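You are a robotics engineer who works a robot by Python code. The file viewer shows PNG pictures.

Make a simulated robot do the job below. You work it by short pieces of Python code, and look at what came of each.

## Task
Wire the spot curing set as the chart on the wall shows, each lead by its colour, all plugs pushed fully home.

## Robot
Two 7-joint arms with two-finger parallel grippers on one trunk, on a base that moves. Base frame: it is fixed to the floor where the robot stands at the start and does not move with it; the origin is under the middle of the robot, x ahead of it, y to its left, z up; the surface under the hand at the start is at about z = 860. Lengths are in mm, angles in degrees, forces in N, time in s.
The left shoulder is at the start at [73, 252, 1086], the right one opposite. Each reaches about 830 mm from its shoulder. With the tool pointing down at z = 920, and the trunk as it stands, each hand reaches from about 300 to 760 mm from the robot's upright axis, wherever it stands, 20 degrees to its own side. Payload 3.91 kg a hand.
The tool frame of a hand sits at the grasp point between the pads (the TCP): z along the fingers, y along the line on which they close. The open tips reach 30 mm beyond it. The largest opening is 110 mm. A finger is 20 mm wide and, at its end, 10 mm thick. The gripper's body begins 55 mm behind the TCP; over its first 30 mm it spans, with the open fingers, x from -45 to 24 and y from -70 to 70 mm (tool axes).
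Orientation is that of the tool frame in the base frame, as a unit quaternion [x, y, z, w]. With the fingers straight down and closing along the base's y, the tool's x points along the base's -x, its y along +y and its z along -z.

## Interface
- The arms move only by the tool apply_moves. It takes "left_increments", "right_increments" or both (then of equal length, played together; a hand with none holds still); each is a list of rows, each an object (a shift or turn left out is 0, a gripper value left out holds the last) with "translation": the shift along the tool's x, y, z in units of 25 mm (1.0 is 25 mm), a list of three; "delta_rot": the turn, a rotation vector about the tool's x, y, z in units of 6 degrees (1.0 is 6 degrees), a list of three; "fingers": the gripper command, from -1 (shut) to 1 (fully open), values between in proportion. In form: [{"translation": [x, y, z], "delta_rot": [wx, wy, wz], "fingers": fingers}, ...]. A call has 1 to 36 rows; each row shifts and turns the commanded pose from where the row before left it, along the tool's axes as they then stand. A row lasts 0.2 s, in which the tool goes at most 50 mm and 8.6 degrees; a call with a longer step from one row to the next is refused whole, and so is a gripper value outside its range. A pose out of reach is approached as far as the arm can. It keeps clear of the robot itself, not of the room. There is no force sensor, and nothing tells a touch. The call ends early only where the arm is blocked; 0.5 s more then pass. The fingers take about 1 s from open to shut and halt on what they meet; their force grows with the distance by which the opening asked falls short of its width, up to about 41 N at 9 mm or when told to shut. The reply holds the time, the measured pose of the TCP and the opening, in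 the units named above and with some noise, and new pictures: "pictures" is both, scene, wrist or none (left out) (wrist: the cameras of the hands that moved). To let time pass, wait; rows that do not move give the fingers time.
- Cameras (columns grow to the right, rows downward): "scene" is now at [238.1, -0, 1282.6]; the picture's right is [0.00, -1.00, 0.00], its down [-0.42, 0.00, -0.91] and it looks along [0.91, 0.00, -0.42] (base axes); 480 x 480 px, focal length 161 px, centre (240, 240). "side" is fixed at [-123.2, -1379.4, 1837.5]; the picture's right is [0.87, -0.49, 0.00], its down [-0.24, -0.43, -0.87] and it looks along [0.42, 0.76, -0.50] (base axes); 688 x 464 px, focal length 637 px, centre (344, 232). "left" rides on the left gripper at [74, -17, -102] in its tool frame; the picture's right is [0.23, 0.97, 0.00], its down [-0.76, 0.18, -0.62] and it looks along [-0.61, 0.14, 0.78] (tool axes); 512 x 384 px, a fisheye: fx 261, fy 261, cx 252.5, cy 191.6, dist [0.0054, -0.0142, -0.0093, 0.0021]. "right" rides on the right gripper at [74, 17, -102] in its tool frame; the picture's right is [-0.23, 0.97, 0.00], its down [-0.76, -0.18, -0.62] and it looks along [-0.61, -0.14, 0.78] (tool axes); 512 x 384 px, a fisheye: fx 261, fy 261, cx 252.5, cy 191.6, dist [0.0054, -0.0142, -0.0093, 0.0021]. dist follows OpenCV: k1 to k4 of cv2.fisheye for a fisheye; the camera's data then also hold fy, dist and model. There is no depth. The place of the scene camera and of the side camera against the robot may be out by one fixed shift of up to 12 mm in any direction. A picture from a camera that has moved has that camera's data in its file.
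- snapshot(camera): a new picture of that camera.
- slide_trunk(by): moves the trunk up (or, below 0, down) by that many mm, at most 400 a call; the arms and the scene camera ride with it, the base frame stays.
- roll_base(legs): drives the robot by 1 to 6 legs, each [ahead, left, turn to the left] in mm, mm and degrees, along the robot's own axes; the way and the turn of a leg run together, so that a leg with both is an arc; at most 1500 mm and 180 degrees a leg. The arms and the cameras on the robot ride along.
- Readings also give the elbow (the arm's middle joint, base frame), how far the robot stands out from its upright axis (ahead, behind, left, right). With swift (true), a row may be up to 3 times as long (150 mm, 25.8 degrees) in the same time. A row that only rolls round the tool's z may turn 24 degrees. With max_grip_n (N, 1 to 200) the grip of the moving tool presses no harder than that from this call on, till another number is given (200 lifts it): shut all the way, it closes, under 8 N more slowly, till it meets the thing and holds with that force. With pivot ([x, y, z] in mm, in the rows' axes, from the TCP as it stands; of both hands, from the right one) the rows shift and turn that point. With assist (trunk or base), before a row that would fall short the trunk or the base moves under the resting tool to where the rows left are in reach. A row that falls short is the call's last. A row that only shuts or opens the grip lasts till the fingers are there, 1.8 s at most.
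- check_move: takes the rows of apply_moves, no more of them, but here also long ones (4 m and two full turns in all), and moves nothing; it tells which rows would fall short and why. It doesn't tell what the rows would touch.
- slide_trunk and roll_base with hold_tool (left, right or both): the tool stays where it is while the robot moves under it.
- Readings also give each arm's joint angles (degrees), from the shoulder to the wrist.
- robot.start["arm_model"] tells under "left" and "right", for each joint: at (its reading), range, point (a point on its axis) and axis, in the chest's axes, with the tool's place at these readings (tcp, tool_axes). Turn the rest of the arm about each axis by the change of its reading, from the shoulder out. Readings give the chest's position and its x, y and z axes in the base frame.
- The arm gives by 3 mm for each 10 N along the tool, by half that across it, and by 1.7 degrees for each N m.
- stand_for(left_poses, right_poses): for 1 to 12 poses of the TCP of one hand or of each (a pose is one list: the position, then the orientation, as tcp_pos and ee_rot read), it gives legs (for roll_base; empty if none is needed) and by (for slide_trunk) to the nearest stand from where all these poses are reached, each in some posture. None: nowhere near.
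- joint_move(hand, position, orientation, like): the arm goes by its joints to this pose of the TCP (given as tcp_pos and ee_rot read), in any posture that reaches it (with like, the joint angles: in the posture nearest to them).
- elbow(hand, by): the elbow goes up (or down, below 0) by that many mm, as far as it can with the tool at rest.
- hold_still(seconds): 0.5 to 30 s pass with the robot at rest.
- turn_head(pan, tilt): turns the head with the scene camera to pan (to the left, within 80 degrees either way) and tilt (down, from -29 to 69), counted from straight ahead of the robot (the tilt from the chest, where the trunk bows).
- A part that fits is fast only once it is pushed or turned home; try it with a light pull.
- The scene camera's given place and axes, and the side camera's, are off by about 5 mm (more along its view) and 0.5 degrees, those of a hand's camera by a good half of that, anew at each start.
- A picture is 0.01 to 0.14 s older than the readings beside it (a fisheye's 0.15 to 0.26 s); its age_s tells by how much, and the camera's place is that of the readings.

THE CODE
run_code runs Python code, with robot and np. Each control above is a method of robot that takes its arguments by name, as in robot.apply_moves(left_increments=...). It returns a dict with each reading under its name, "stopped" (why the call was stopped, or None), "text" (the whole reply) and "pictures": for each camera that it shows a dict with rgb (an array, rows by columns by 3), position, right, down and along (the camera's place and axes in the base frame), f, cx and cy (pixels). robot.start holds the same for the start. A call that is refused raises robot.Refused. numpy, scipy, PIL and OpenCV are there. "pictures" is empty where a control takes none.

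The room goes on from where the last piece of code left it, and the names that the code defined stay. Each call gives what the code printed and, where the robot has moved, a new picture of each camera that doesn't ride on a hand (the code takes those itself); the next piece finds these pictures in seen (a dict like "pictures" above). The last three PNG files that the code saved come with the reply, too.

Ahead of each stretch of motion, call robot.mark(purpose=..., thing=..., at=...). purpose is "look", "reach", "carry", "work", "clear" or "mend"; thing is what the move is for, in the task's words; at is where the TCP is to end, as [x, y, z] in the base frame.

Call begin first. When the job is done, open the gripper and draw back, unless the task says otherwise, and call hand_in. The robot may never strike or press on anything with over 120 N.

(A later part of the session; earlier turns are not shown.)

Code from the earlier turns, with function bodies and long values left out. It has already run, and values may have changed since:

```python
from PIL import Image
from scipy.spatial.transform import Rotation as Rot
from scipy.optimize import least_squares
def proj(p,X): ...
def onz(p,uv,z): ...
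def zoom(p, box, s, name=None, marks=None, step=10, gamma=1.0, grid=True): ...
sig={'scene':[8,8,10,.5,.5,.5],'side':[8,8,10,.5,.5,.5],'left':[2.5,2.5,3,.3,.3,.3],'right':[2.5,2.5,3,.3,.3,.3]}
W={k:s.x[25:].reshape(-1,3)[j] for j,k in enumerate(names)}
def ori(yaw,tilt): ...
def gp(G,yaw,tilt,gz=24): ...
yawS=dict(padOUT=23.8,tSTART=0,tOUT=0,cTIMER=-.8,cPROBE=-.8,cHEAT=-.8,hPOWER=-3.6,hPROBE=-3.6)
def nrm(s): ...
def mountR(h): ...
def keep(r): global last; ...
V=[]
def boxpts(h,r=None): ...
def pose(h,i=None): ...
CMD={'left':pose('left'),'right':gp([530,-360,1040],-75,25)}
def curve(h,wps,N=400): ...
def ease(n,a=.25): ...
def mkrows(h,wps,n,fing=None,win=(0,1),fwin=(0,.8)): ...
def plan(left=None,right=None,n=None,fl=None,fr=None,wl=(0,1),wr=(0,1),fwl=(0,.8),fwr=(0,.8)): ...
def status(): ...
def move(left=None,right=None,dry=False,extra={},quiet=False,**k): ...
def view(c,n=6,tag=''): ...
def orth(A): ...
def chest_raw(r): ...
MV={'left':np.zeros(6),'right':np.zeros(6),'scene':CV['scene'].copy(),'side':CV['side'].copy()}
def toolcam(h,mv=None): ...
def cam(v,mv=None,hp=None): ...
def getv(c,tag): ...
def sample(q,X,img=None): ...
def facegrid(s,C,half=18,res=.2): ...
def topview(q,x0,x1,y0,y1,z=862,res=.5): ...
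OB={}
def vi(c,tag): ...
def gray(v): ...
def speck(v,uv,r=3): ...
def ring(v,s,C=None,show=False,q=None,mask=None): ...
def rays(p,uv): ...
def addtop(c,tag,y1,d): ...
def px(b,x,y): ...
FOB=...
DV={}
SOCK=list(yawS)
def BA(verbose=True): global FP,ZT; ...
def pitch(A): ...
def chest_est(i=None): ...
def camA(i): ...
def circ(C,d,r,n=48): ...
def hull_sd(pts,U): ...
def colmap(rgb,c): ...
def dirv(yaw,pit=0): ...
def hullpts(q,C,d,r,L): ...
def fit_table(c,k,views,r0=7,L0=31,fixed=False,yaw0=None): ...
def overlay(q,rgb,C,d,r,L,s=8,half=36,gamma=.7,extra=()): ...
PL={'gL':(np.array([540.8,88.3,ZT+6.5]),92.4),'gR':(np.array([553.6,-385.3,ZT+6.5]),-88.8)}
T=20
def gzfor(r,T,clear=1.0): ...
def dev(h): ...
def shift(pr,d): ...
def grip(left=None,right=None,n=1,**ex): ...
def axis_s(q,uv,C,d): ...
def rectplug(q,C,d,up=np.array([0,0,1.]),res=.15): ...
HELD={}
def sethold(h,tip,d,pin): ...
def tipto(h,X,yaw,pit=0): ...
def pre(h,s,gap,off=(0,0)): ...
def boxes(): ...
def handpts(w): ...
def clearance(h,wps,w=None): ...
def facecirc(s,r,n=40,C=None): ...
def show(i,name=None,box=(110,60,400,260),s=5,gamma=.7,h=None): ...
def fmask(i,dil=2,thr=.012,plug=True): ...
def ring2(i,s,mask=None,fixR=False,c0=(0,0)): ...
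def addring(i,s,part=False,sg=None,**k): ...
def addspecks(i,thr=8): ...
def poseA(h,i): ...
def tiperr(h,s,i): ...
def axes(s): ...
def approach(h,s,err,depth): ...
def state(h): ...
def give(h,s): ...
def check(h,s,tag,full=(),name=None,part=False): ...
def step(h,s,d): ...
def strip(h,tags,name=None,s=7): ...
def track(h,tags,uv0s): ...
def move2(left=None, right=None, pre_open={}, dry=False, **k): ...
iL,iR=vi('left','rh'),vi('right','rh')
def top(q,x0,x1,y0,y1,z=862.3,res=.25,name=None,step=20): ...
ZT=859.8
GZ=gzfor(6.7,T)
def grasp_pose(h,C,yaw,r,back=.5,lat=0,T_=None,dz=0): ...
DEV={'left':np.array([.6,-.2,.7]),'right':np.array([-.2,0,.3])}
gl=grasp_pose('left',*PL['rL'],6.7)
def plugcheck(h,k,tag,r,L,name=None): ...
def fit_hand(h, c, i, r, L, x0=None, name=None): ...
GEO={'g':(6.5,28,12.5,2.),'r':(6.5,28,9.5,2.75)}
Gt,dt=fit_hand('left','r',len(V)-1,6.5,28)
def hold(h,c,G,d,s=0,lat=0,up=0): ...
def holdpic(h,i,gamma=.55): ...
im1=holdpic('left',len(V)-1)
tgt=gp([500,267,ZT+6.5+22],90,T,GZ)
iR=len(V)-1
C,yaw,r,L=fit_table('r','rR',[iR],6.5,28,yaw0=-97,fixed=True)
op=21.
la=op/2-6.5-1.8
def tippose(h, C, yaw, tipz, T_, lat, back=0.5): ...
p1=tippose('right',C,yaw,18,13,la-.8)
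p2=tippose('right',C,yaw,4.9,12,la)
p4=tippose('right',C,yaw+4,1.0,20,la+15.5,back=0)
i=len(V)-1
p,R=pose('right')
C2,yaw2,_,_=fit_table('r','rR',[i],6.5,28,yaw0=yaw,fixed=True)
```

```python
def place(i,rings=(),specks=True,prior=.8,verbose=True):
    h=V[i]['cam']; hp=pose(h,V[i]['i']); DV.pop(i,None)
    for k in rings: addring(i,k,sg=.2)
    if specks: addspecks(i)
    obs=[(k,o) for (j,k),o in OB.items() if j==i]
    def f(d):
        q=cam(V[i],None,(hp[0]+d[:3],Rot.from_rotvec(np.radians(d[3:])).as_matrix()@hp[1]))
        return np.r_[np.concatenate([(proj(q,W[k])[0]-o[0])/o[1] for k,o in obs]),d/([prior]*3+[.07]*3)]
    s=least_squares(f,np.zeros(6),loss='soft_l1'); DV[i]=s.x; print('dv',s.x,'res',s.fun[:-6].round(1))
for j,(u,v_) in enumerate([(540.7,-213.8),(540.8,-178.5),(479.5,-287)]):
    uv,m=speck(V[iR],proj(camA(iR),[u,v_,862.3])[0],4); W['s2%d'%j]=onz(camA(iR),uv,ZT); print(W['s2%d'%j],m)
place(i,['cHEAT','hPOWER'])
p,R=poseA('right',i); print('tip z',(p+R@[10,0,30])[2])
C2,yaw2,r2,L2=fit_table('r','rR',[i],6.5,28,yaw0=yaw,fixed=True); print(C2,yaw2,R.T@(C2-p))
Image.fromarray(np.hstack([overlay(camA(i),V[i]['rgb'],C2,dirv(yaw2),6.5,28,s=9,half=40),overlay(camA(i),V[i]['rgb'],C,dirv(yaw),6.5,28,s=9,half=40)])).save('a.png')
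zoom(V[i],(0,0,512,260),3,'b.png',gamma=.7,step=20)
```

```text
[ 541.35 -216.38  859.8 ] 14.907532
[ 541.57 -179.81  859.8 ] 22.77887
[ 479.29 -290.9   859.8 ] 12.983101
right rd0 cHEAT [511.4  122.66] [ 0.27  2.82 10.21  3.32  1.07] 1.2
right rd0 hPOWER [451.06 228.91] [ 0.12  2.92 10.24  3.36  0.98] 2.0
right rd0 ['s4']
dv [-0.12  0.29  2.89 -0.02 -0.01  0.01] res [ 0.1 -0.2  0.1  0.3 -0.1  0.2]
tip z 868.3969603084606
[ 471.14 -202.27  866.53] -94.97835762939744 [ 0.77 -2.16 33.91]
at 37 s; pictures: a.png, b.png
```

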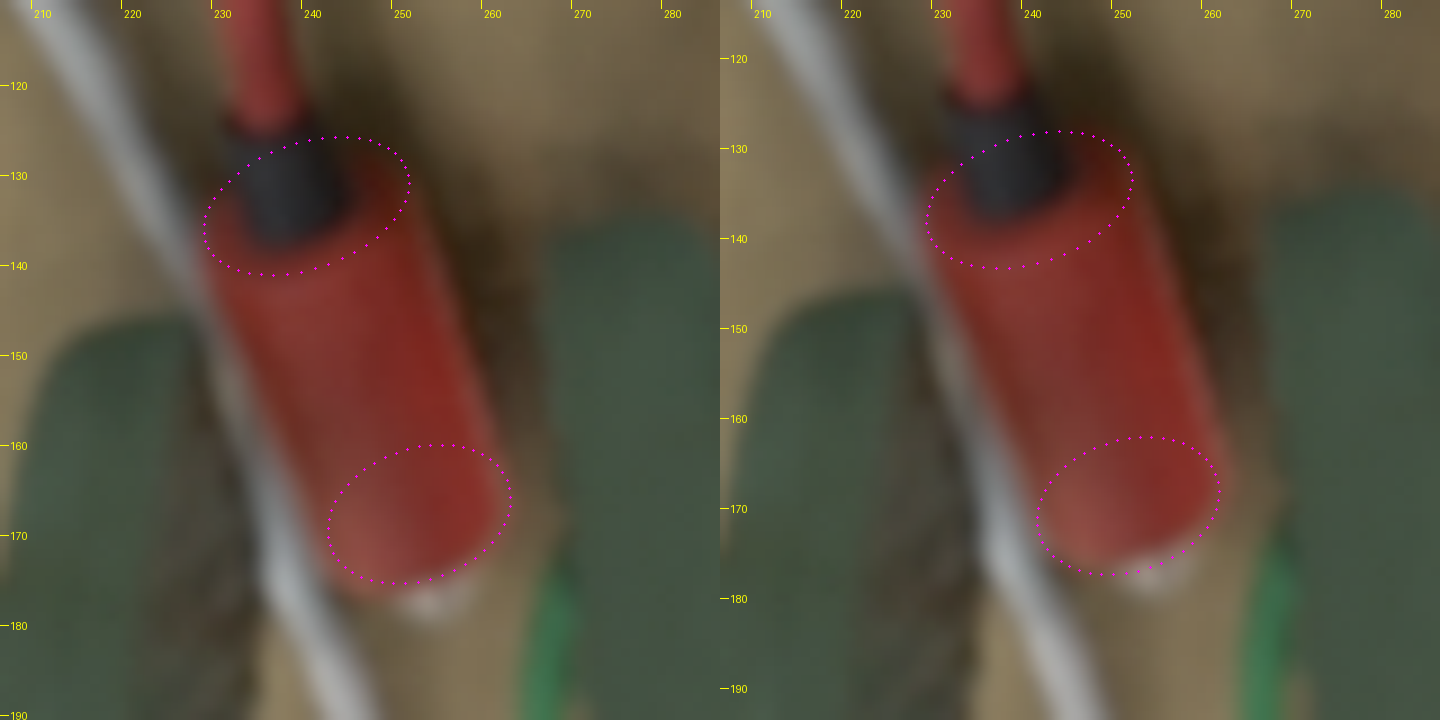

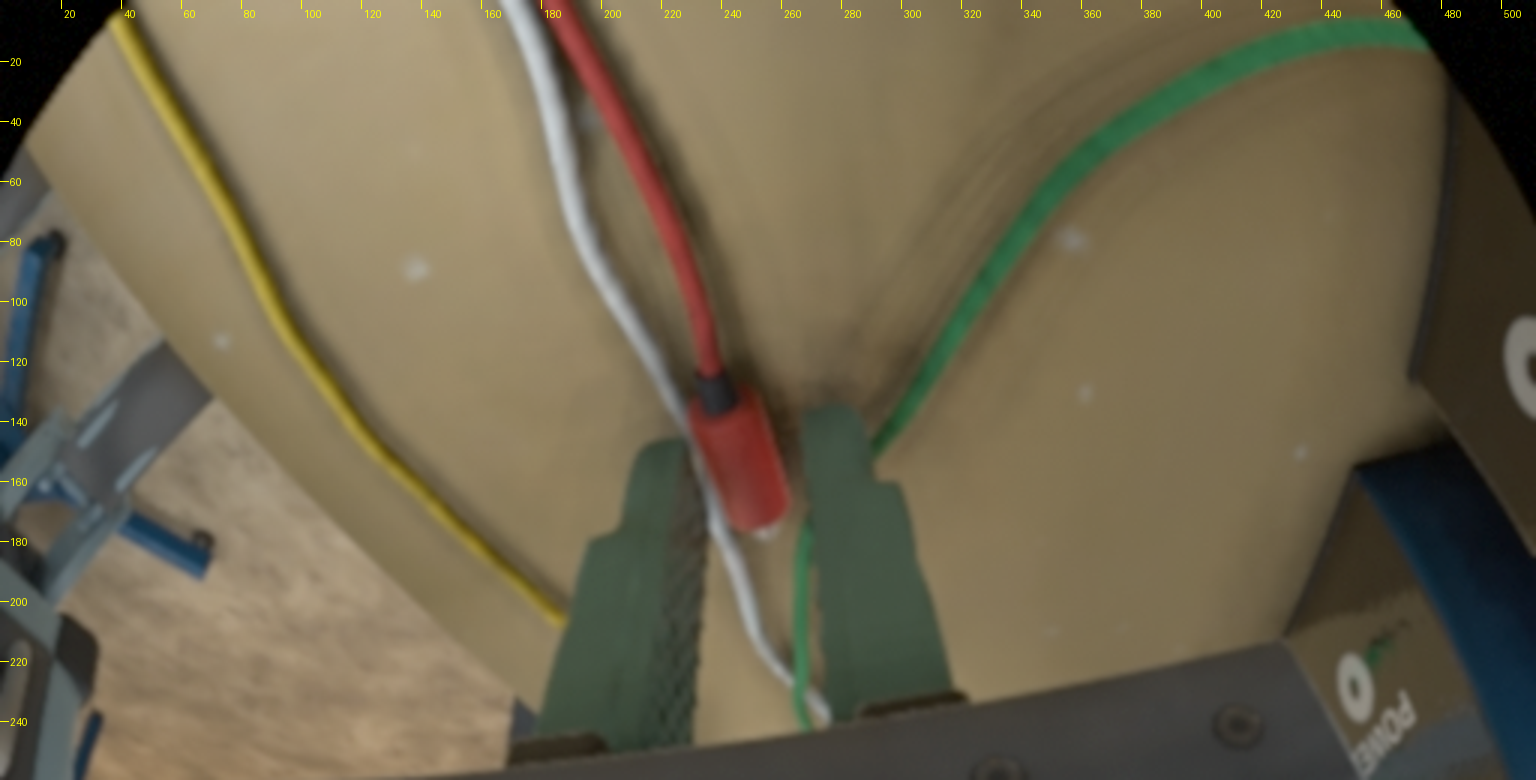

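```python
ps=[robot.snapshot(camera='right') for _ in range(3)]
print([ (p['text'],p['pictures']['right']['age_s'],p['pictures']['right']['position']) for p in ps]); print(V[i]['age_s'],V[i]['position'])
view('right',8,'rd1'); i2=len(V)-1; place(i2,['cHEAT','hPOWER'])
print(np.abs(V[i2]['rgb'].astype(float)-V[i]['rgb']).mean())
for v in V:
    if v['cam'] in('left','right'): print(v['cam'],v['tag'],v['age_s'],v['read']['clock'],end=' | ')
```

```text
[('taken', 0.176, array([ 503.6, -105.7,  981.5])), ('taken', 0.176, array([ 503.6, -105.7,  981.5])), ('taken', 0.176, array([ 503.6, -105.7,  981.5]))]
0.176 [ 503.6 -105.7  981.5]
right rd1 cHEAT [511.4  122.66] [ 0.28  2.83 10.21  3.32  1.07] 1.3
right rd1 hPOWER [451.06 228.91] [ 0.12  2.92 10.24  3.36  0.99] 2.1
right rd1 ['s4']
dv [-0.13  0.3   2.9  -0.02 -0.    0.01] res [ 0.1 -0.2  0.1  0.3 -0.1  0.2]
0.7582753499348959
left stand 0.186 1.9 | right stand 0.18 1.9 | right h1 0.184 8.1 | left h1 0.19 8.1 | left gh 0.174 12.3 | right gh 0.168 12.3 | left start 0.176 0.0 | right start 0.17 0.0 | left gd 0.194 14.2 | right gd 0.155 14.2 | left gc 0.178 14.7 | right gc 0.172 14.7 | left gp 0.169 19.2 | right gp 0.163 19.2 | left g4 0.172 21.1 | right g4 0.166 21.1 | left g5 0.175 22.5 | right g5 0.169 22.5 | left g6 0.193 23.7 | right g6 0.154 23.7 | left g7 0.196 25.3 | right g7 0.157 25.3 | left rh 0.189 31.2 | right rh 0.183 31.2 | left rd 0.175 32.7 | left rc 0.177 33.5 | left rl 0.163 35.2 | right rh2 0.157 35.2 | right rd0 0.176 36.6 | right rd1 0.176 36.6 |
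at 37 s; pictures: none, as the robot has not moved
```

```python
keep(robot.hold_still(seconds=.5)); status()
view('right',8,'rd2'); i2=len(V)-1; place(i2,['cHEAT','hPOWER'])
p,R=poseA('right',i2); print('tip z',(p+R@[10,0,30])[2])
C2,yaw2,r2,L2=fit_table('r','rR',[i2],6.5,28,yaw0=yaw,fixed=True); print(C2,yaw2,R.T@(C2-p))
q=camA(i2)
for k in('s20','s21'): 
    uv,m=speck(V[i2],proj(q,W[k])[0],5); print(k,onz(q,uv,ZT),W[k],m)
Image.fromarray(np.hstack([overlay(camA(i2),V[i2]['rgb'],C2,dirv(yaw2),6.5,28,s=9,half=40),overlay(camA(i2),V[i2]['rgb'],C,dirv(yaw),6.5,28,s=9,half=40)])).save('a.png')
```

```text
left pos [500.23 257.29 913.61] dev(world) [ 0.23 -0.27 -0.6 ] rot [-0.07 -0.16  0.1 ] w 12.4 q [142.3, 56.2, -115.8, 111.8, 86.0, -94.4, 143.0] read-fk [-1.23 -0.29 -0.01]
right pos [ 474.05 -196.52  896.92] dev(world) [0.44 0.52 1.4 ] rot [-0.12  0.27  0.28] w 20.4 q [138.1, 20.5, -110.5, 106.1, -78.1, 84.4, -2.6] read-fk [0.45 0.22 0.28]
t 37.1 stopped None chest [75.0, -100.6, 1095.5] [0.8586, 0.0, -0.5127] [-350.0, 164.0]
right rd2 cHEAT [514.13 125.8 ] [ 0.03 -0.07 10.09  3.35  1.03] 1.0
right rd2 hPOWER [452.47 231.85] [-0.34 -0.45 10.27  3.34  1.  ] 2.3
right rd2 ['s4', 's20', 's21']
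dv [-0.19  0.06  0.02  0.03  0.02 -0.  ] res [ 0.6 -0.2 -0.6 -0.9 -0.4 -0.4  0.   2.1  0.1  2. ]
tip z 865.5051079142062
[ 471.15 -202.18  866.61] -94.52823163344539 [ 0.51 -1.9  30.92]
s20 [ 541.37 -215.54  859.8 ] [ 541.35 -216.38  859.8 ] 17.962257
s21 [ 541.61 -179.2   859.8 ] [ 541.57 -179.81  859.8 ] 22.937164
at 37 s; pictures: scene, side, a.png
```

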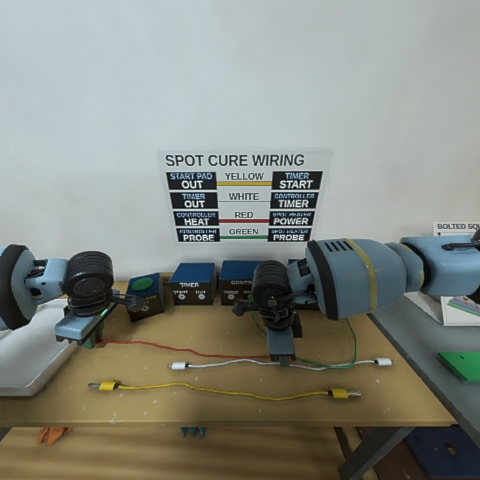

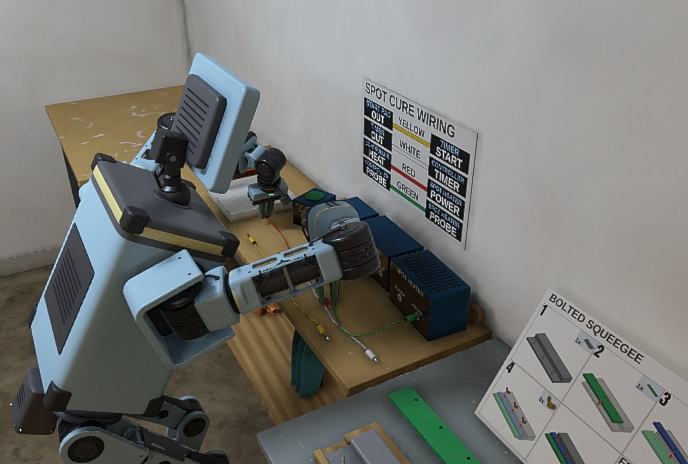

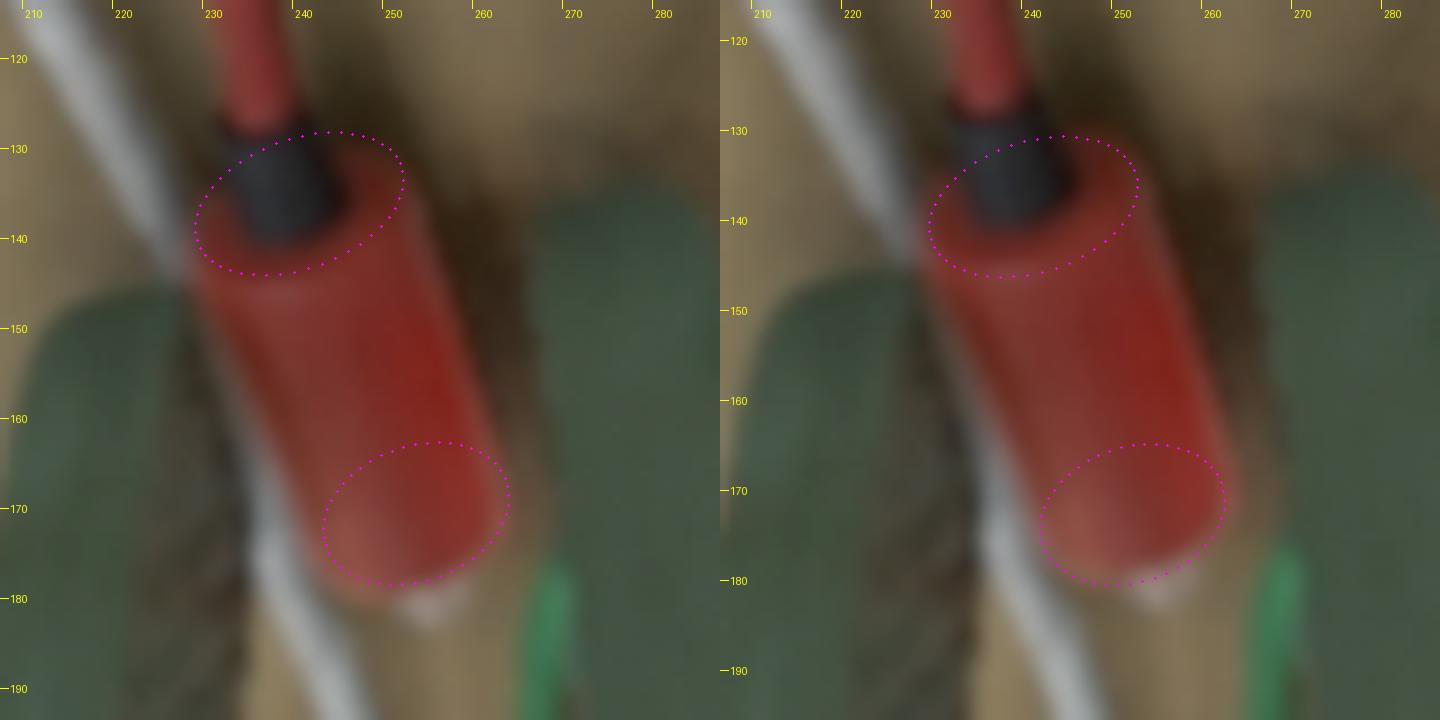

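```python
for o in [o for o in OB if o[0] in(vi('right','rd0'),vi('right','rd1'))]: OB.pop(o)
_plan=plan
def plan(left=None,right=None,dwell=1,**k):
    kw,hs,n=_plan(left,right,**k)
    for key in kw: kw[key]=kw[key]+[dict(translation=[0,0,0])]*dwell
    return kw,hs,n
DEV['right']=np.array([.4,.4,1.3])
p2=tippose('right',C,yaw,4.7,12,la+1.2); p3=tippose('right',C,yaw+2,4.6,12,la+14)
DEV['right']=np.array([.2,.3,.9]); p4=tippose('right',C,yaw+3,1.0,20,la+15.5,back=.5)
kw1,_,_=_plan(right=[p2,p3],n=5); c0=CMD['right']; CMD['right']=p3; kw2,_,_=plan(right=[p4],n=4); CMD['right']=c0
rows=kw1['right_increments']+kw2['right_increments']
print(robot.check_move(right_increments=rows)['text'])
keep(robot.apply_moves(right_increments=rows)); CMD['right']=p4; status()
view('right',8,'rd3'); i=len(V)-1; place(i,['hPOWER'])
p,R=poseA('right',i); print('tip z',(p+R@[10,0,30])[2])
W['rR']=C+dirv(yaw+90)*12.5; C2,yaw2,r2,L2=fit_table('r','rR',[i],6.5,28,yaw0=yaw+2,fixed=True); print(C2,yaw2,R.T@(C2-p))
Image.fromarray(overlay(camA(i),V[i]['rgb'],C2,dirv(yaw2),6.5,28,s=8,half=65)).save('a.png')
```

```text
every row is in reach
left pos [499.97 257.52 913.77] dev(world) [-0.03 -0.05 -0.44] rot [ 0.01 -0.11  0.12] w 12.4 q [142.3, 56.2, -115.8, 111.8, 86.0, -94.5, 143.0] read-fk [-1.07 -0.42 -0.17]
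right pos [ 487.98 -195.04  892.76] dev(world) [-0.44 -0.8   1.25] rot [-0.07  0.22 -0.09] w 20.4 q [137.7, 14.8, -112.5, 99.9, -78.2, 90.0, -6.3] read-fk [-0.58  0.04  0.34]
t 39.2 stopped None chest [74.9, -100.4, 1095.5] [0.8586, -0.0001, -0.5126] [-350.0, 164.0]
right rd3 hPOWER [424.66 226.49] [ 3.65  6.   10.74  4.33  3.93] 1.3
right rd3 ['s4', 's20', 's21', 's22']
dv [-0.25  0.94  1.23 -0.07 -0.14  0.02] res [13.5 15.5  0.4 -0.6 -1.8 -1.2 -1.3  0.9 -0.  -4.3]
tip z 862.3796491203707
[ 484.72 -202.83  866.66] -90.67315392595737 [ 1.04 -2.37 28.73]
at 39 s; pictures: scene, side, a.png
```

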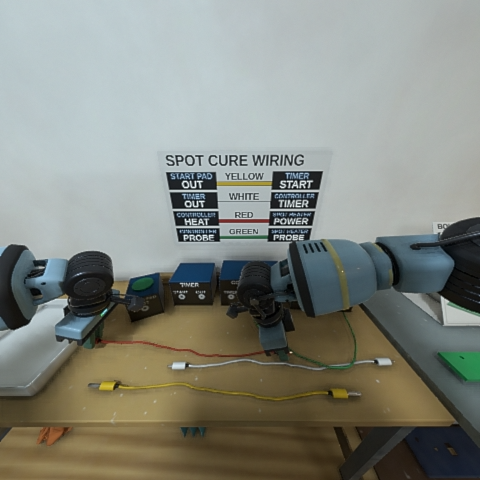

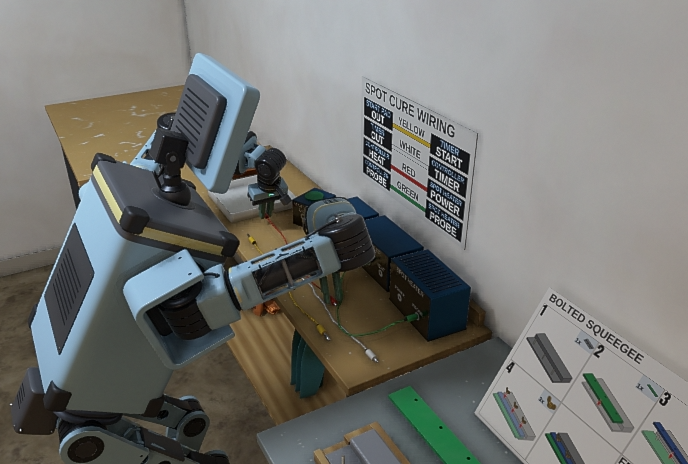

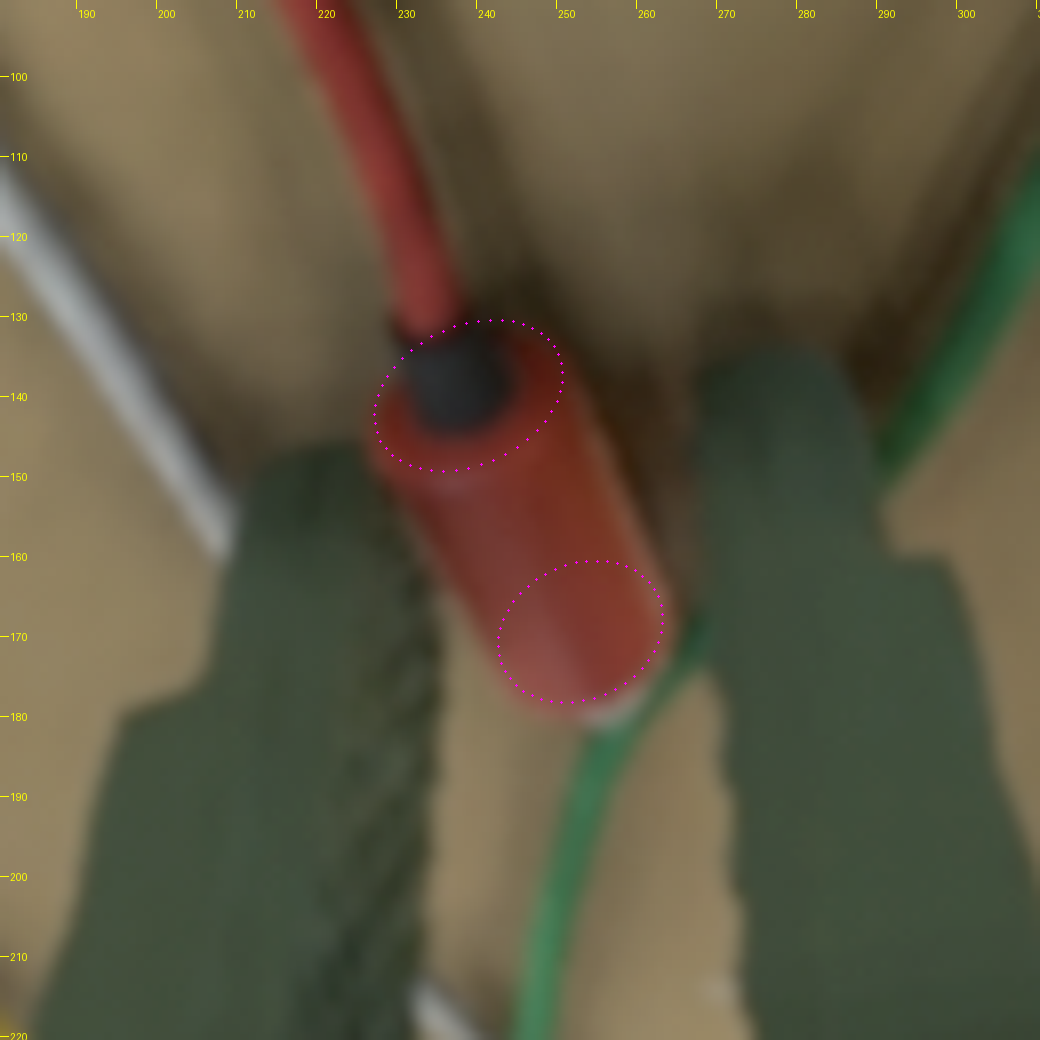

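```python
for o in [o for o in OB if o[0]==i]: OB.pop(o)
DV.pop(i)
grip(right=0,n=2)
view('right',8,'rc'); i=len(V)-1
Gt,dt=fit_hand('right','r',i,6.5,28); print(Gt,dt)
hold('right','r',Gt,dt,0.5)
Gl,dl=fit_hand('left','r',vi('left','rc'),6.5,28); hold('left','r',Gl,dl,2.0,up=.3)
Image.fromarray(np.hstack([holdpic('left',vi('left','rl')),holdpic('right',i)])).save('a.png')
```

```text
left pos [500.08 257.28 913.72] dev(world) [ 0.08 -0.29 -0.5 ] rot [-0.07 -0.16  0.1 ] w 12.4 q [142.3, 56.2, -115.8, 111.8, 86.0, -94.4, 143.0] read-fk [-1.18 -0.28 -0.12]
right pos [ 488.49 -194.55  892.8 ] dev(world) [ 0.06 -0.32  1.29] rot [-0.09  0.09 -0.06] w 12.5 q [137.7, 14.7, -112.5, 99.8, -78.3, 90.0, -6.3] read-fk [-1.09 -0.55 -0.2 ]
t 40.0 stopped None chest [74.9, -100.5, 1095.5] [0.8586, 0.0, -0.5126] [-350.0, 164.0]
[ 0.   -0.   28.21] [-0.94  0.    0.34]
at 40 s; pictures: scene, side, a.png
```

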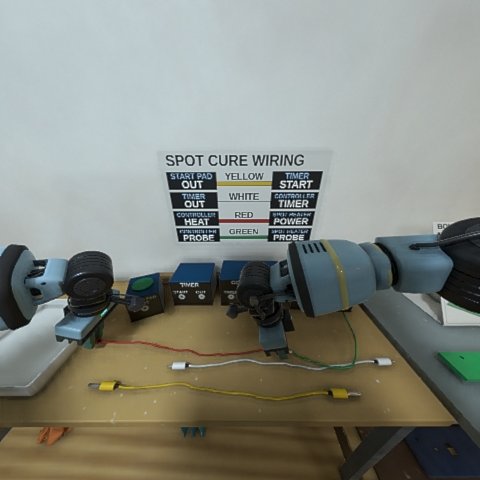

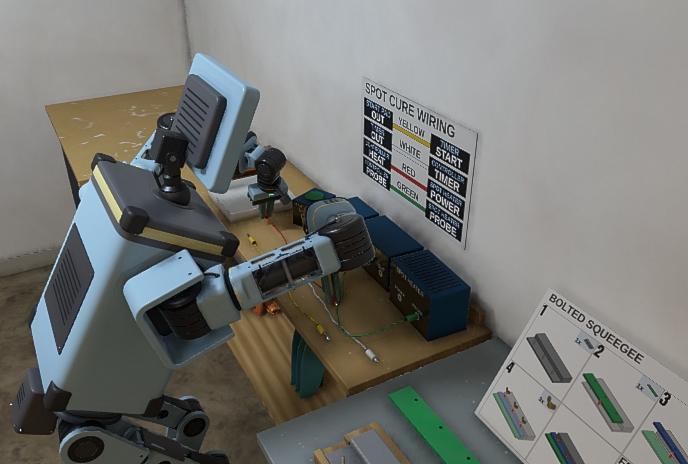

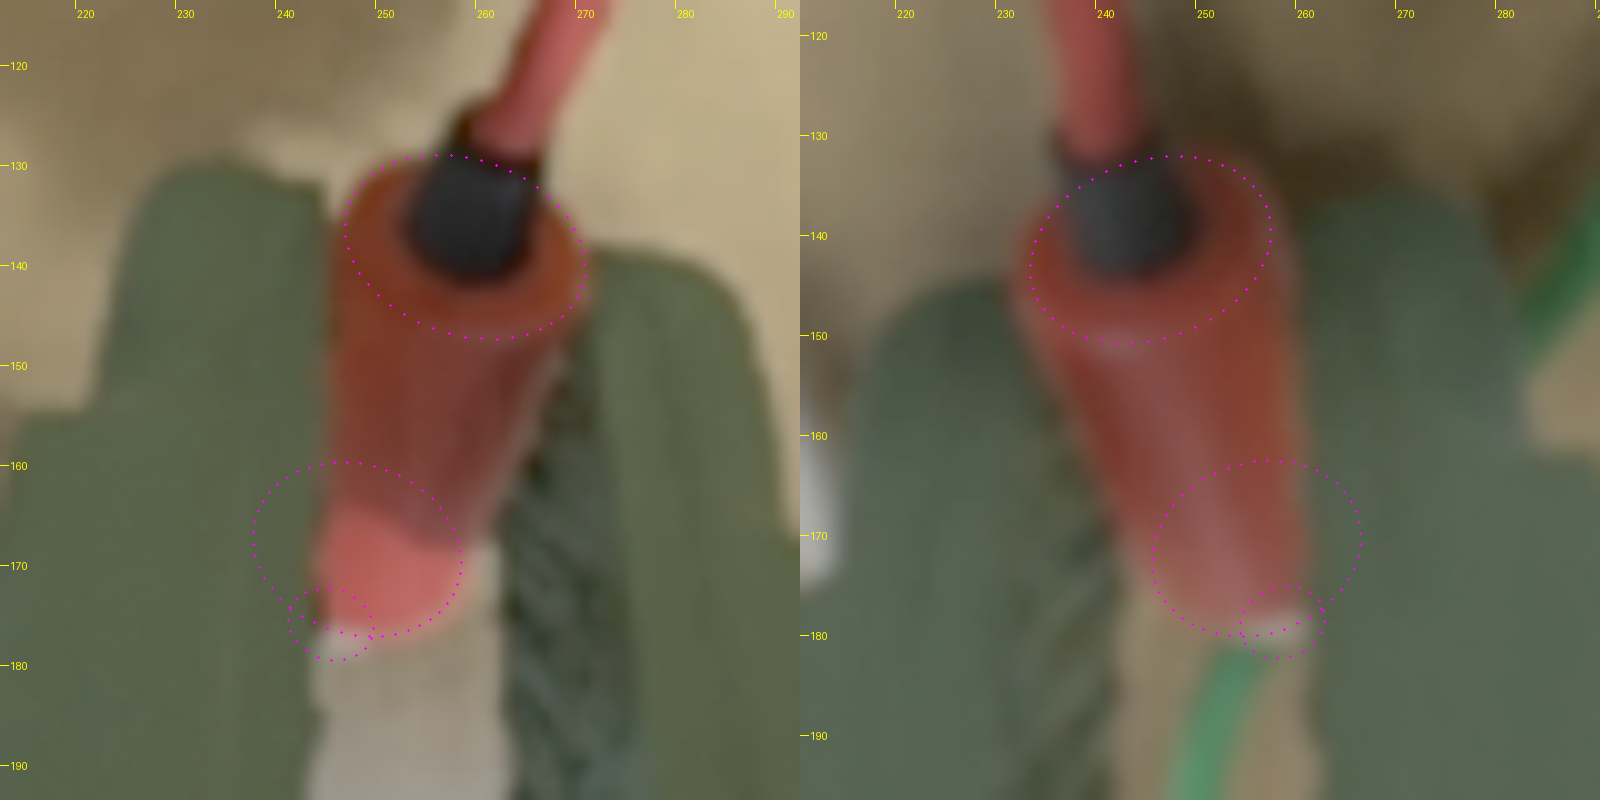

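```python
def pre(h,s,gap,off=(0,0)):
    n=nrm(s); return shift(tipto(h,W[s]-gap*n+off[0]*np.array([-n[1],n[0],0])+[0,0,off[1]],yawS[s]),-DEV[h])
DEV['right']=np.array([-.2,0,.9]); DEV['left']=np.array([.5,-.2,.5])
Lw=[shift(CMD['left'],[0,-25,22]),gp([508,130,945],62,T,GZ),gp([535,-10,950],22,T,GZ),gp([558,-85,938],0,T,GZ)]
Rw=[shift(CMD['right'],[0,1,22]),gp([500,-235,930],-66,T,GZ),gp([535,-295,922],-24,T,GZ),pre('right','hPOWER',13)]
print(clearance('left',Lw),clearance('right',Rw))
def gapcheck(kw):
    st={h:CMD[h] for h in CMD}; out=[]
    for j in range(len(next(iter(kw.values())))):
        for h in st:
            if h+'_increments' in kw:
                r=kw[h+'_increments'][j]; p,R=st[h]; st[h]=(p+R@np.array(r.get('translation',[0,0,0]))*25,R@Rot.from_rotvec(np.radians(6*np.array(r.get('delta_rot',[0,0,0.])))).as_matrix())
        rear=[st[h][0]+st[h][1]@[20,0,20] for h in st]; A,B=[st[h][0]+handpts(20)@st[h][1].T for h in st]
        out.append((round(np.linalg.norm(rear[0]-rear[1])),round(np.linalg.norm(A[:,None]-B[None],axis=2).min())))
    print(out)
kw,_,_=plan(left=Lw,right=Rw,wr=(.05,1)); gapcheck(kw)
move(left=Lw,right=Rw,wr=(.05,1),dry=True)
```

```text
(22.9, 'p', np.float64(0.0), [24.0, -56.0, -55.0]) (26.7, 'h', np.float64(1.0), [-10.0, 10.0, 30.0])
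[(424, 197), (414, 187), (400, 173), (383, 157), (364, 136), (347, 114), (333, 100), (321, 91), (309, 85), (300, 84), (292, 87), (284, 93), (277, 101), (268, 111), (258, 120), (249, 119), (241, 115), (235, 113), (231, 111), (229, 110), (229, 110)]
20 rows: every row is in reach
at 40 s; pictures: scene, side
```

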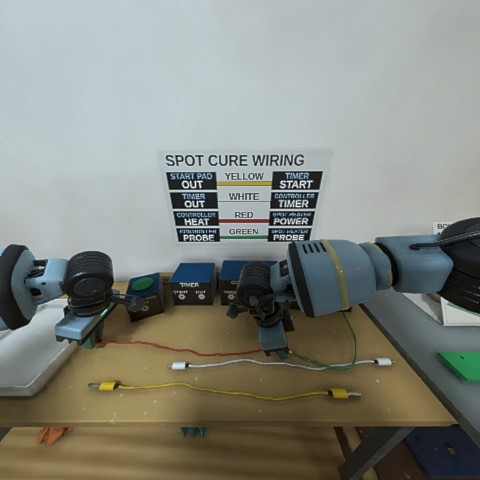

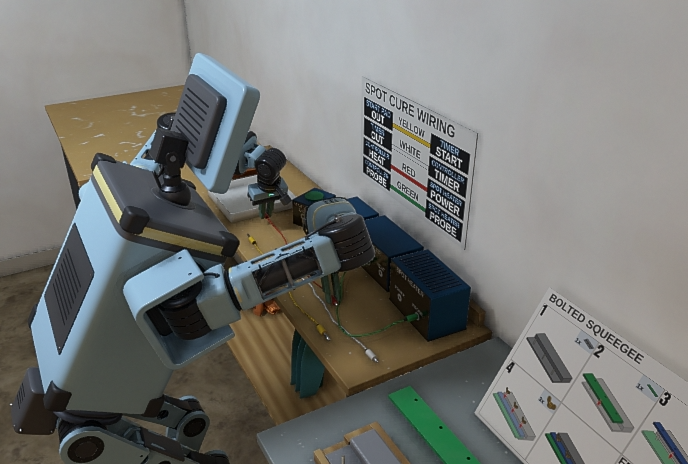

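```python
robot.mark(purpose='carry',thing='red lead',at=[float(x) for x in Rw[-1][0]])
move(left=Lw,right=Rw,wr=(.05,1))
view('right',8,'rp'); iR=len(V)-1; show(iR,'a.png',box=(100,40,500,260),s=4)
view('left',8,'rw'); iL=len(V)-1; show(iL,'b.png',box=(0,40,512,260),s=3)
Image.fromarray(np.hstack([holdpic('left',iL),holdpic('right',iR)])).save('c.png')
```

```text
20 rows
left pos [548.59 -86.92 964.51] dev(world) [ 0.02 -1.92  0.6 ] rot [ 0.11 -0.16 -0.25] w 12.4 q [138.3, 15.2, -100.9, 99.2, 85.6, -79.0, 84.4] read-fk [0.91 0.42 0.79]
right pos [ 571.38 -310.69  925.31] dev(world) [ 0.84 -0.43  0.29] rot [-0.24  0.07  0.23] w 12.5 q [140.0, 43.4, -111.4, 110.0, -98.9, 71.0, -108.4] read-fk [-0.98  0.49 -0.71]
t 44.5 stopped None chest [76.0, -100.0, 1096.9] [0.8595, 0.0, -0.5111] [-350.0, 164.0]
at 44 s; pictures: scene, side, a.png, b.png, c.png
```

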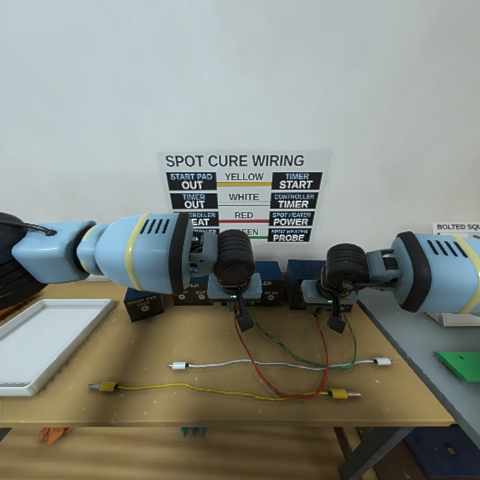

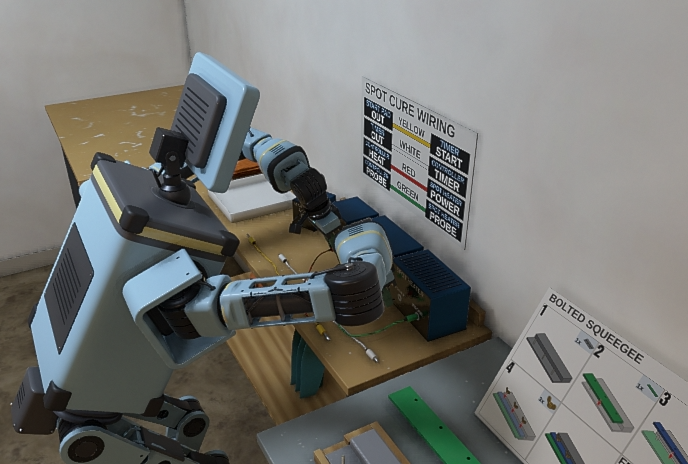

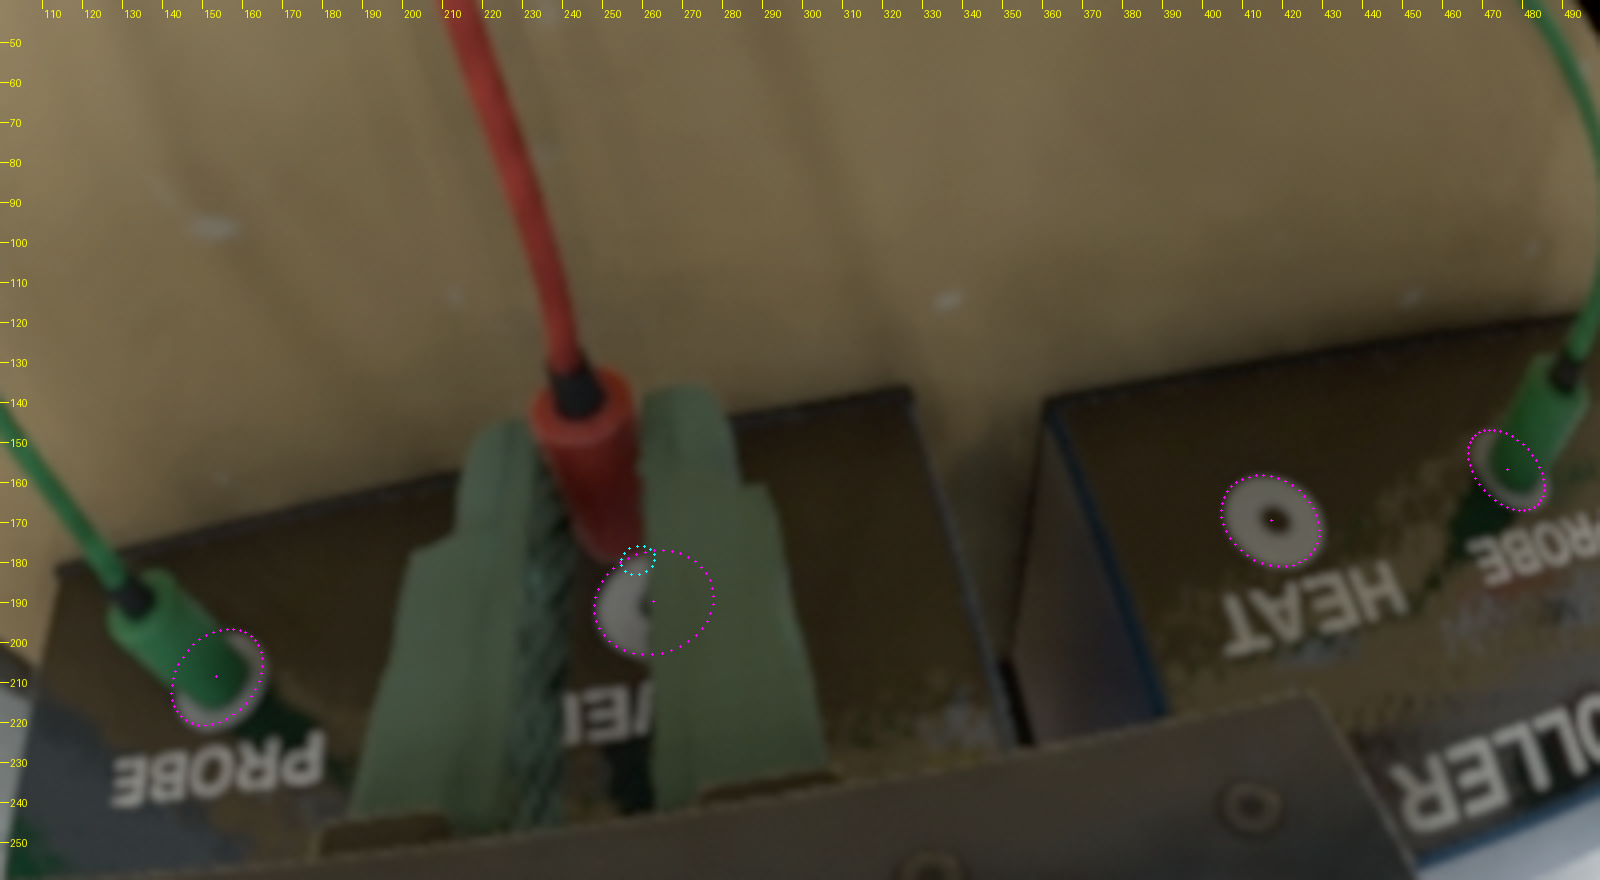

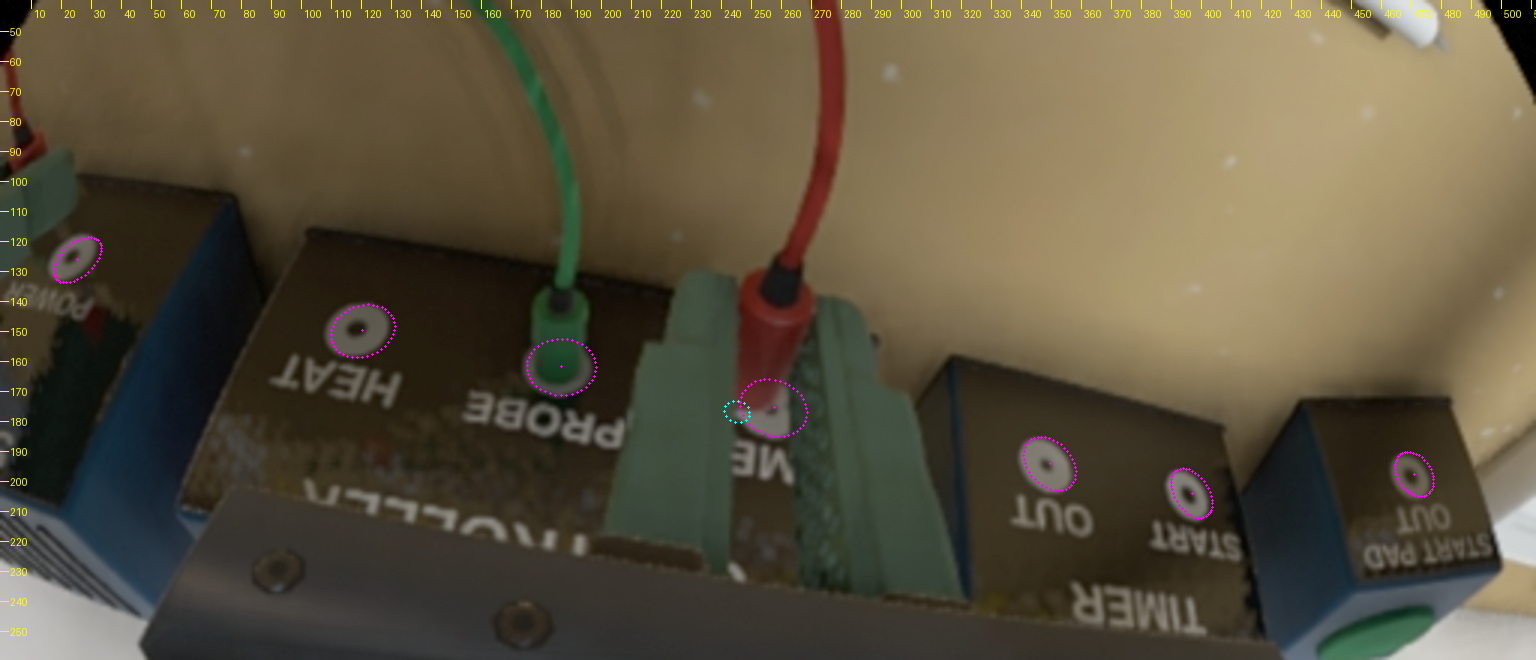

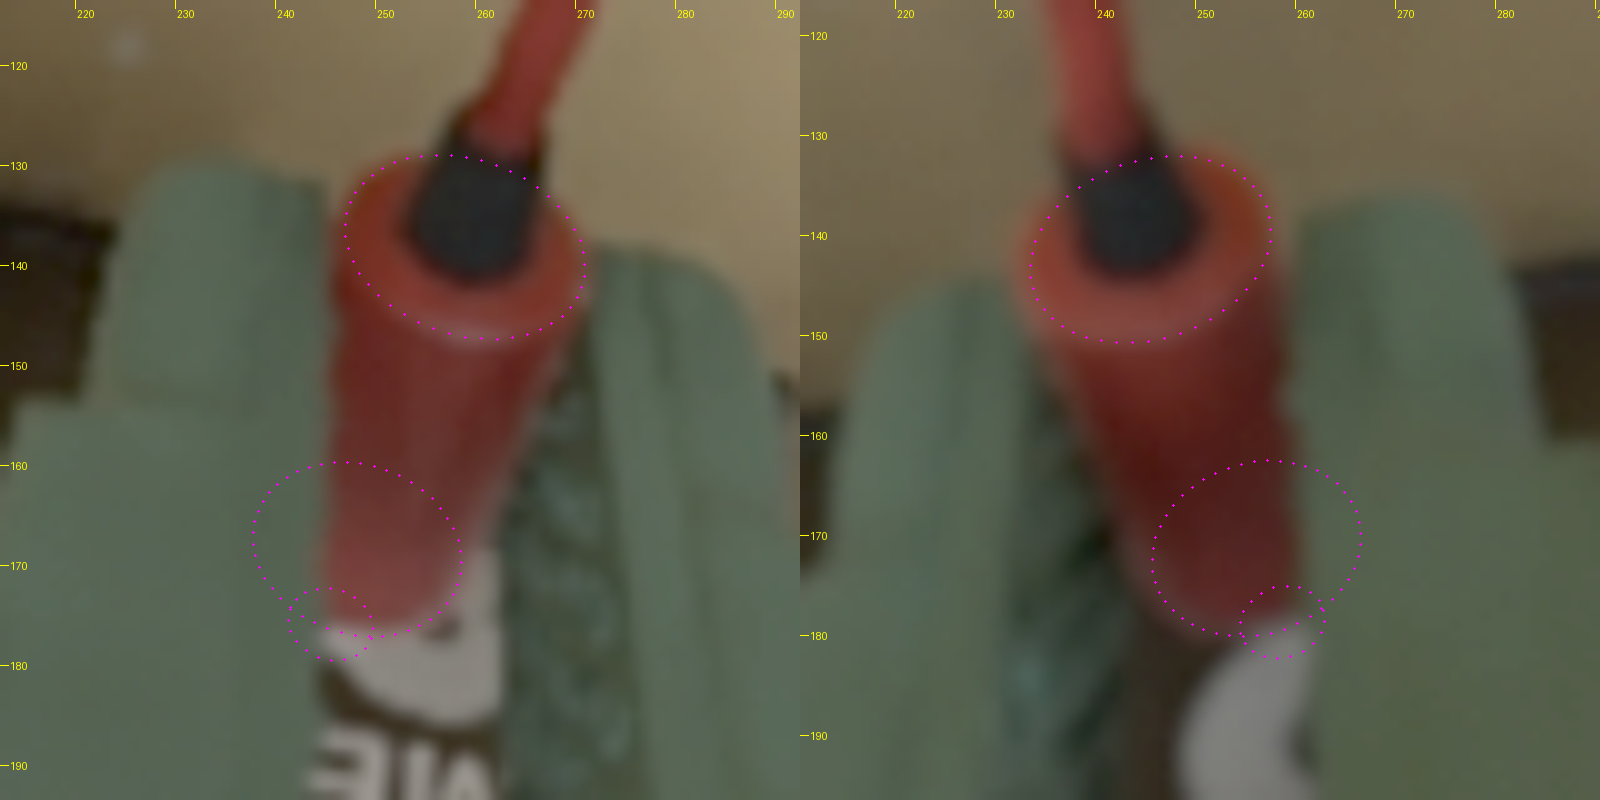

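```python
import inspect
STALE={'gh','gd','gp','rh','h1'}
def BA(verbose=False):
    global ZT,FP
    nm=sorted({k for _,k in OB}); vs=sorted({i for i,_ in OB if V[i]['cam'] in('left','right')}); allv=sorted({i for i,_ in OB})
    hp={i:pose(V[i]['cam'],V[i]['i']) for i in vs}; cs=['left','right','scene','side']
    by={i:([nm.index(k) for j,k in OB if j==i],np.array([OB[o][0] for o in OB if o[0]==i]),np.array([OB[o][1] for o in OB if o[0]==i])) for i in allv}
    n0=24+4; n1=n0+6*len(vs)
    def res(x,det=False):
        r=[];X=x[n1:].reshape(-1,3); zt,zs,dl,aw=x[24:28]; D={}
        for j,c in enumerate(cs): r.append(x[6*j:6*j+6]/sig[c])
        for i in allv:
            c=V[i]['cam']; mv=x[6*cs.index(c):][:6]; h_=None
            if i in hp:
                d=x[n0+6*vs.index(i):][:6]; r.append(d/([1.5,1.5,1.5,.25,.25,.25] if V[i]['tag'] in STALE else [.5,.5,.5,.06,.06,.06])); h_=(hp[i][0]+d[:3],Rot.from_rotvec(np.radians(d[3:])).as_matrix()@hp[i][1])
            idx,uv,sg=by[i]; e=proj(cam(V[i],mv,h_),X[idx])-uv; r.append((e/sg[:,None]).ravel()); D[i]=e
        for h,w,sy,sx,uv in FOB:
            e=proj(toolcam(h,x[6*cs.index(h):][:6]),[sx*aw,sy*(w/2+dl),30])[0]-uv; r.append(e/.8)
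        r.append([(X[j,2]-zt)/(.2 if k[0]=='s' else 1.) for j,k in enumerate(nm) if k[0]=='s' or k[1:] in('BL','BR')])
        r.append([(X[j,2]-zs)/.1 for j,k in enumerate(nm) if k in SOCK]); r.append([(aw-10)/.5,dl/2,(zt-860)/.5])
        return D if det else np.concatenate(r)
    x0=np.r_[np.concatenate([MV[c] for c in cs]),ZT,W['tOUT'][2],1,9.5,np.concatenate([DV.get(i,np.zeros(6)) for i in vs]),np.array([W[k] for k in nm]).ravel()]
    s=least_squares(res,x0,loss='soft_l1',max_nfev=12); x=s.x
    for j,c in enumerate(cs): MV[c]=x[6*j:6*j+6].copy()
    ZT=x[24]; FP=x[26:28]
    for j,k in enumerate(nm): W[k]=x[n1:].reshape(-1,3)[j].copy()
    for j,i in enumerate(vs): DV[i]=x[n0+6*j:][:6].copy()
    print('rms',np.sqrt(np.mean(s.fun**2)),'zt,zs,dl,aw',x[24:28]); print('mount',x[:12])
    if verbose:
        D=res(x,True)
        for i in allv: print(V[i]['cam'],V[i]['tag'],'rms',np.sqrt((D[i]**2).mean()).round(2),DV.get(i))
    for k in SOCK: print(k,W[k])
RO=10.2
addring(iR,'hPOWER',True); addring(iR,'cHEAT'); addring(iR,'hPROBE',True,sg=.6); addspecks(iR)
for k in('cHEAT','tOUT','tSTART','padOUT','hPOWER'): addring(iL,k,sg=.2 if k!='hPOWER' else .4)
addspecks(iL)
for c,t,ks in(('left','gc',['tOUT','tSTART']),('right','gc',['hPOWER','hPROBE']),('left','rc',['padOUT']),('right','rh2',['cHEAT','hPOWER']),('left','h1',['tOUT','tSTART','cTIMER','padOUT'])):
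    j=vi(c,t); DV.pop(j,None)
    for k in ks: addring(j,k,sg=.25)
    addspecks(j)
BA(True)
eR=tiperr('right','hPOWER',iR)
Image.fromarray(np.hstack([holdpic('left',iL),holdpic('right',iR)])).save('c.png')
```

```text
right rp hPOWER [263.9  190.82] [-0.61 -0.95 10.2   3.3   1.16] 1.2
right rp cHEAT [418.35 169.67] [-0.82 -0.33 10.29  3.31  1.03] 1.4
right rp hPROBE [154.72 209.87] [-1.24 -1.31 10.2   2.6   0.87] 1.6
right rp ['s14', 's20', 's21']
left rw cHEAT [118.45 149.23] [ 2.17  0.18 10.21  3.38  0.72] 1.4
left rw tOUT [348.13 194.66] [ 1.96 -1.17 10.09  2.37  0.78] 2.1
left rw tSTART [395.47 204.66] [ 2.56 -1.39 10.14  3.7   0.75] 2.9
left rw padOUT [469.68 198.41] [ 2.99 -1.08  9.97  3.96  0.73] 1.9
left rw hPOWER [ 23.46 125.12] [ 3.75  0.79 10.31  3.43  0.7 ] 2.4
left rw ['s1', 's20', 's21']
left gc tOUT [30.91 70.13] [-0.1  -0.86 10.15  2.33  0.68] 2.5
left gc tSTART [ 70.8  168.94] [-0.15 -0.88 10.12  3.74  0.67] 5.5
left gc ['s2', 's3', 's6', 's8', 's9']
right gc hPOWER [428.56  62.34] [ 0.46  0.52 10.32  3.38  1.07] 2.3
right gc hPROBE [374.81 198.45] [ 1.34  0.58 10.36  2.23  1.08] 3.8
right gc ['s5', 's14', 's22']
left rc padOUT [ 32.23 131.93] [ 0.1  -0.24 10.13  3.83  0.66] 2.6
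left rc ['s1', 's2', 's7', 's11']
right rh2 cHEAT [466.33 111.23] [-0.25 -0.14 10.34  3.22  1.03] 2.1
right rh2 hPOWER [409.09 196.28] [-0.37 -0.26 10.38  3.22  0.95] 2.0
right rh2 ['s4', 's14', 's20', 's21', 's22']
left h1 tOUT [246.36 188.43] [ 0.38  0.36 10.16  2.65  0.95] 4.6
left h1 tSTART [275.67 193.72] [ 0.1   0.59 10.08  4.17  0.94] 4.7
left h1 cTIMER [201.74 179.94] [ 0.38  0.48 10.31  2.47  0.92] 3.0
left h1 padOUT [323.52 185.06] [ 0.36  0.78 10.25  4.31  0.95] 4.6
left h1 ['s1', 's2', 's3', 's4', 's5', 's6', 's7', 's8', 's9', 's11', 's13']
rms 0.43933891966880884 zt,zs,dl,aw [860.03 900.01   1.     9.45]
mount [-1.89  0.7   2.27 -0.28  0.26 -0.    0.98 -2.22  2.33 -0.12  0.11 -0.24]
left stand rms 0.05 [ 0.02  0.34  0.03  0.03 -0.    0.02]
right stand rms 0.15 [ 0.26  0.44 -0.07  0.02 -0.01  0.03]
right h1 rms 0.18 [-0.49  1.56  0.06  0.05  0.24  0.28]
left h1 rms 0.1 [ 0.05 -0.23  0.14  0.03 -0.05 -0.06]
left gh rms 0.07 [ 0.23 -0.14  0.65  0.04  0.    0.03]
right gh rms 0.3 [-0.04 -0.17  0.51  0.03  0.02  0.07]
left start rms 0.18 [-0.13 -0.18  0.58 -0.03 -0.01 -0.05]
right start rms 0.19 [ 0.17  0.06 -0.08 -0.04  0.    0.05]
scene start rms 0.2 None
side start rms 0.18 None
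left gd rms 0.04 [0.27 0.4  0.12 0.   0.02 0.01]
right gd rms 0.16 [ 0.45 -0.14 -0.11 -0.1   0.02 -0.07]
left gc rms 0.06 [-0.01 -0.09 -0.39 -0.    0.02 -0.02]
right gc rms 0.09 [ 0.23  0.02  0.2   0.01 -0.01  0.  ]
left gp rms 0.01 [ 0.51 -0.54 -0.32  0.06  0.   -0.07]
right gp rms 0.12 [-0.72 -0.82  0.07  0.07 -0.05 -0.08]
left rh rms 0.28 [-0.15  0.    0.61 -0.03  0.03 -0.49]
right rh rms 0.06 [-0.47 -0.48  0.44 -0.1  -0.04 -0.01]
left rc rms 0.21 [ 0.2  -0.18 -0.13 -0.   -0.02  0.01]
right rh2 rms 0.15 [-0.19 -0.32  0.03 -0.02  0.   -0.  ]
right rd2 rms 0.07 [-0.19 -0.01  0.11  0.01  0.    0.  ]
right rp rms 0.31 [-0.46 -0.47 -0.26  0.03  0.01 -0.1 ]
left rw rms 0.15 [ 0.1   0.87 -0.17 -0.02  0.01  0.28]
padOUT [590.09 183.22 900.  ]
tSTART [636.13  89.47 900.03]
tOUT [636.07  25.52 900.02]
cTIMER [634.96 -69.68 900.01]
cPROBE [ 633.74 -133.87  900.01]
cHEAT [ 632.45 -197.26  900.02]
hPOWER [ 616.56 -313.3   900.01]
hPROBE [ 610.99 -397.03  899.99]
right hPOWER tip along,left,up [-12.03  -0.84  -1.5 ] yaw,pitch [ 0.13 -0.07]
at 44 s; pictures: c.png
```

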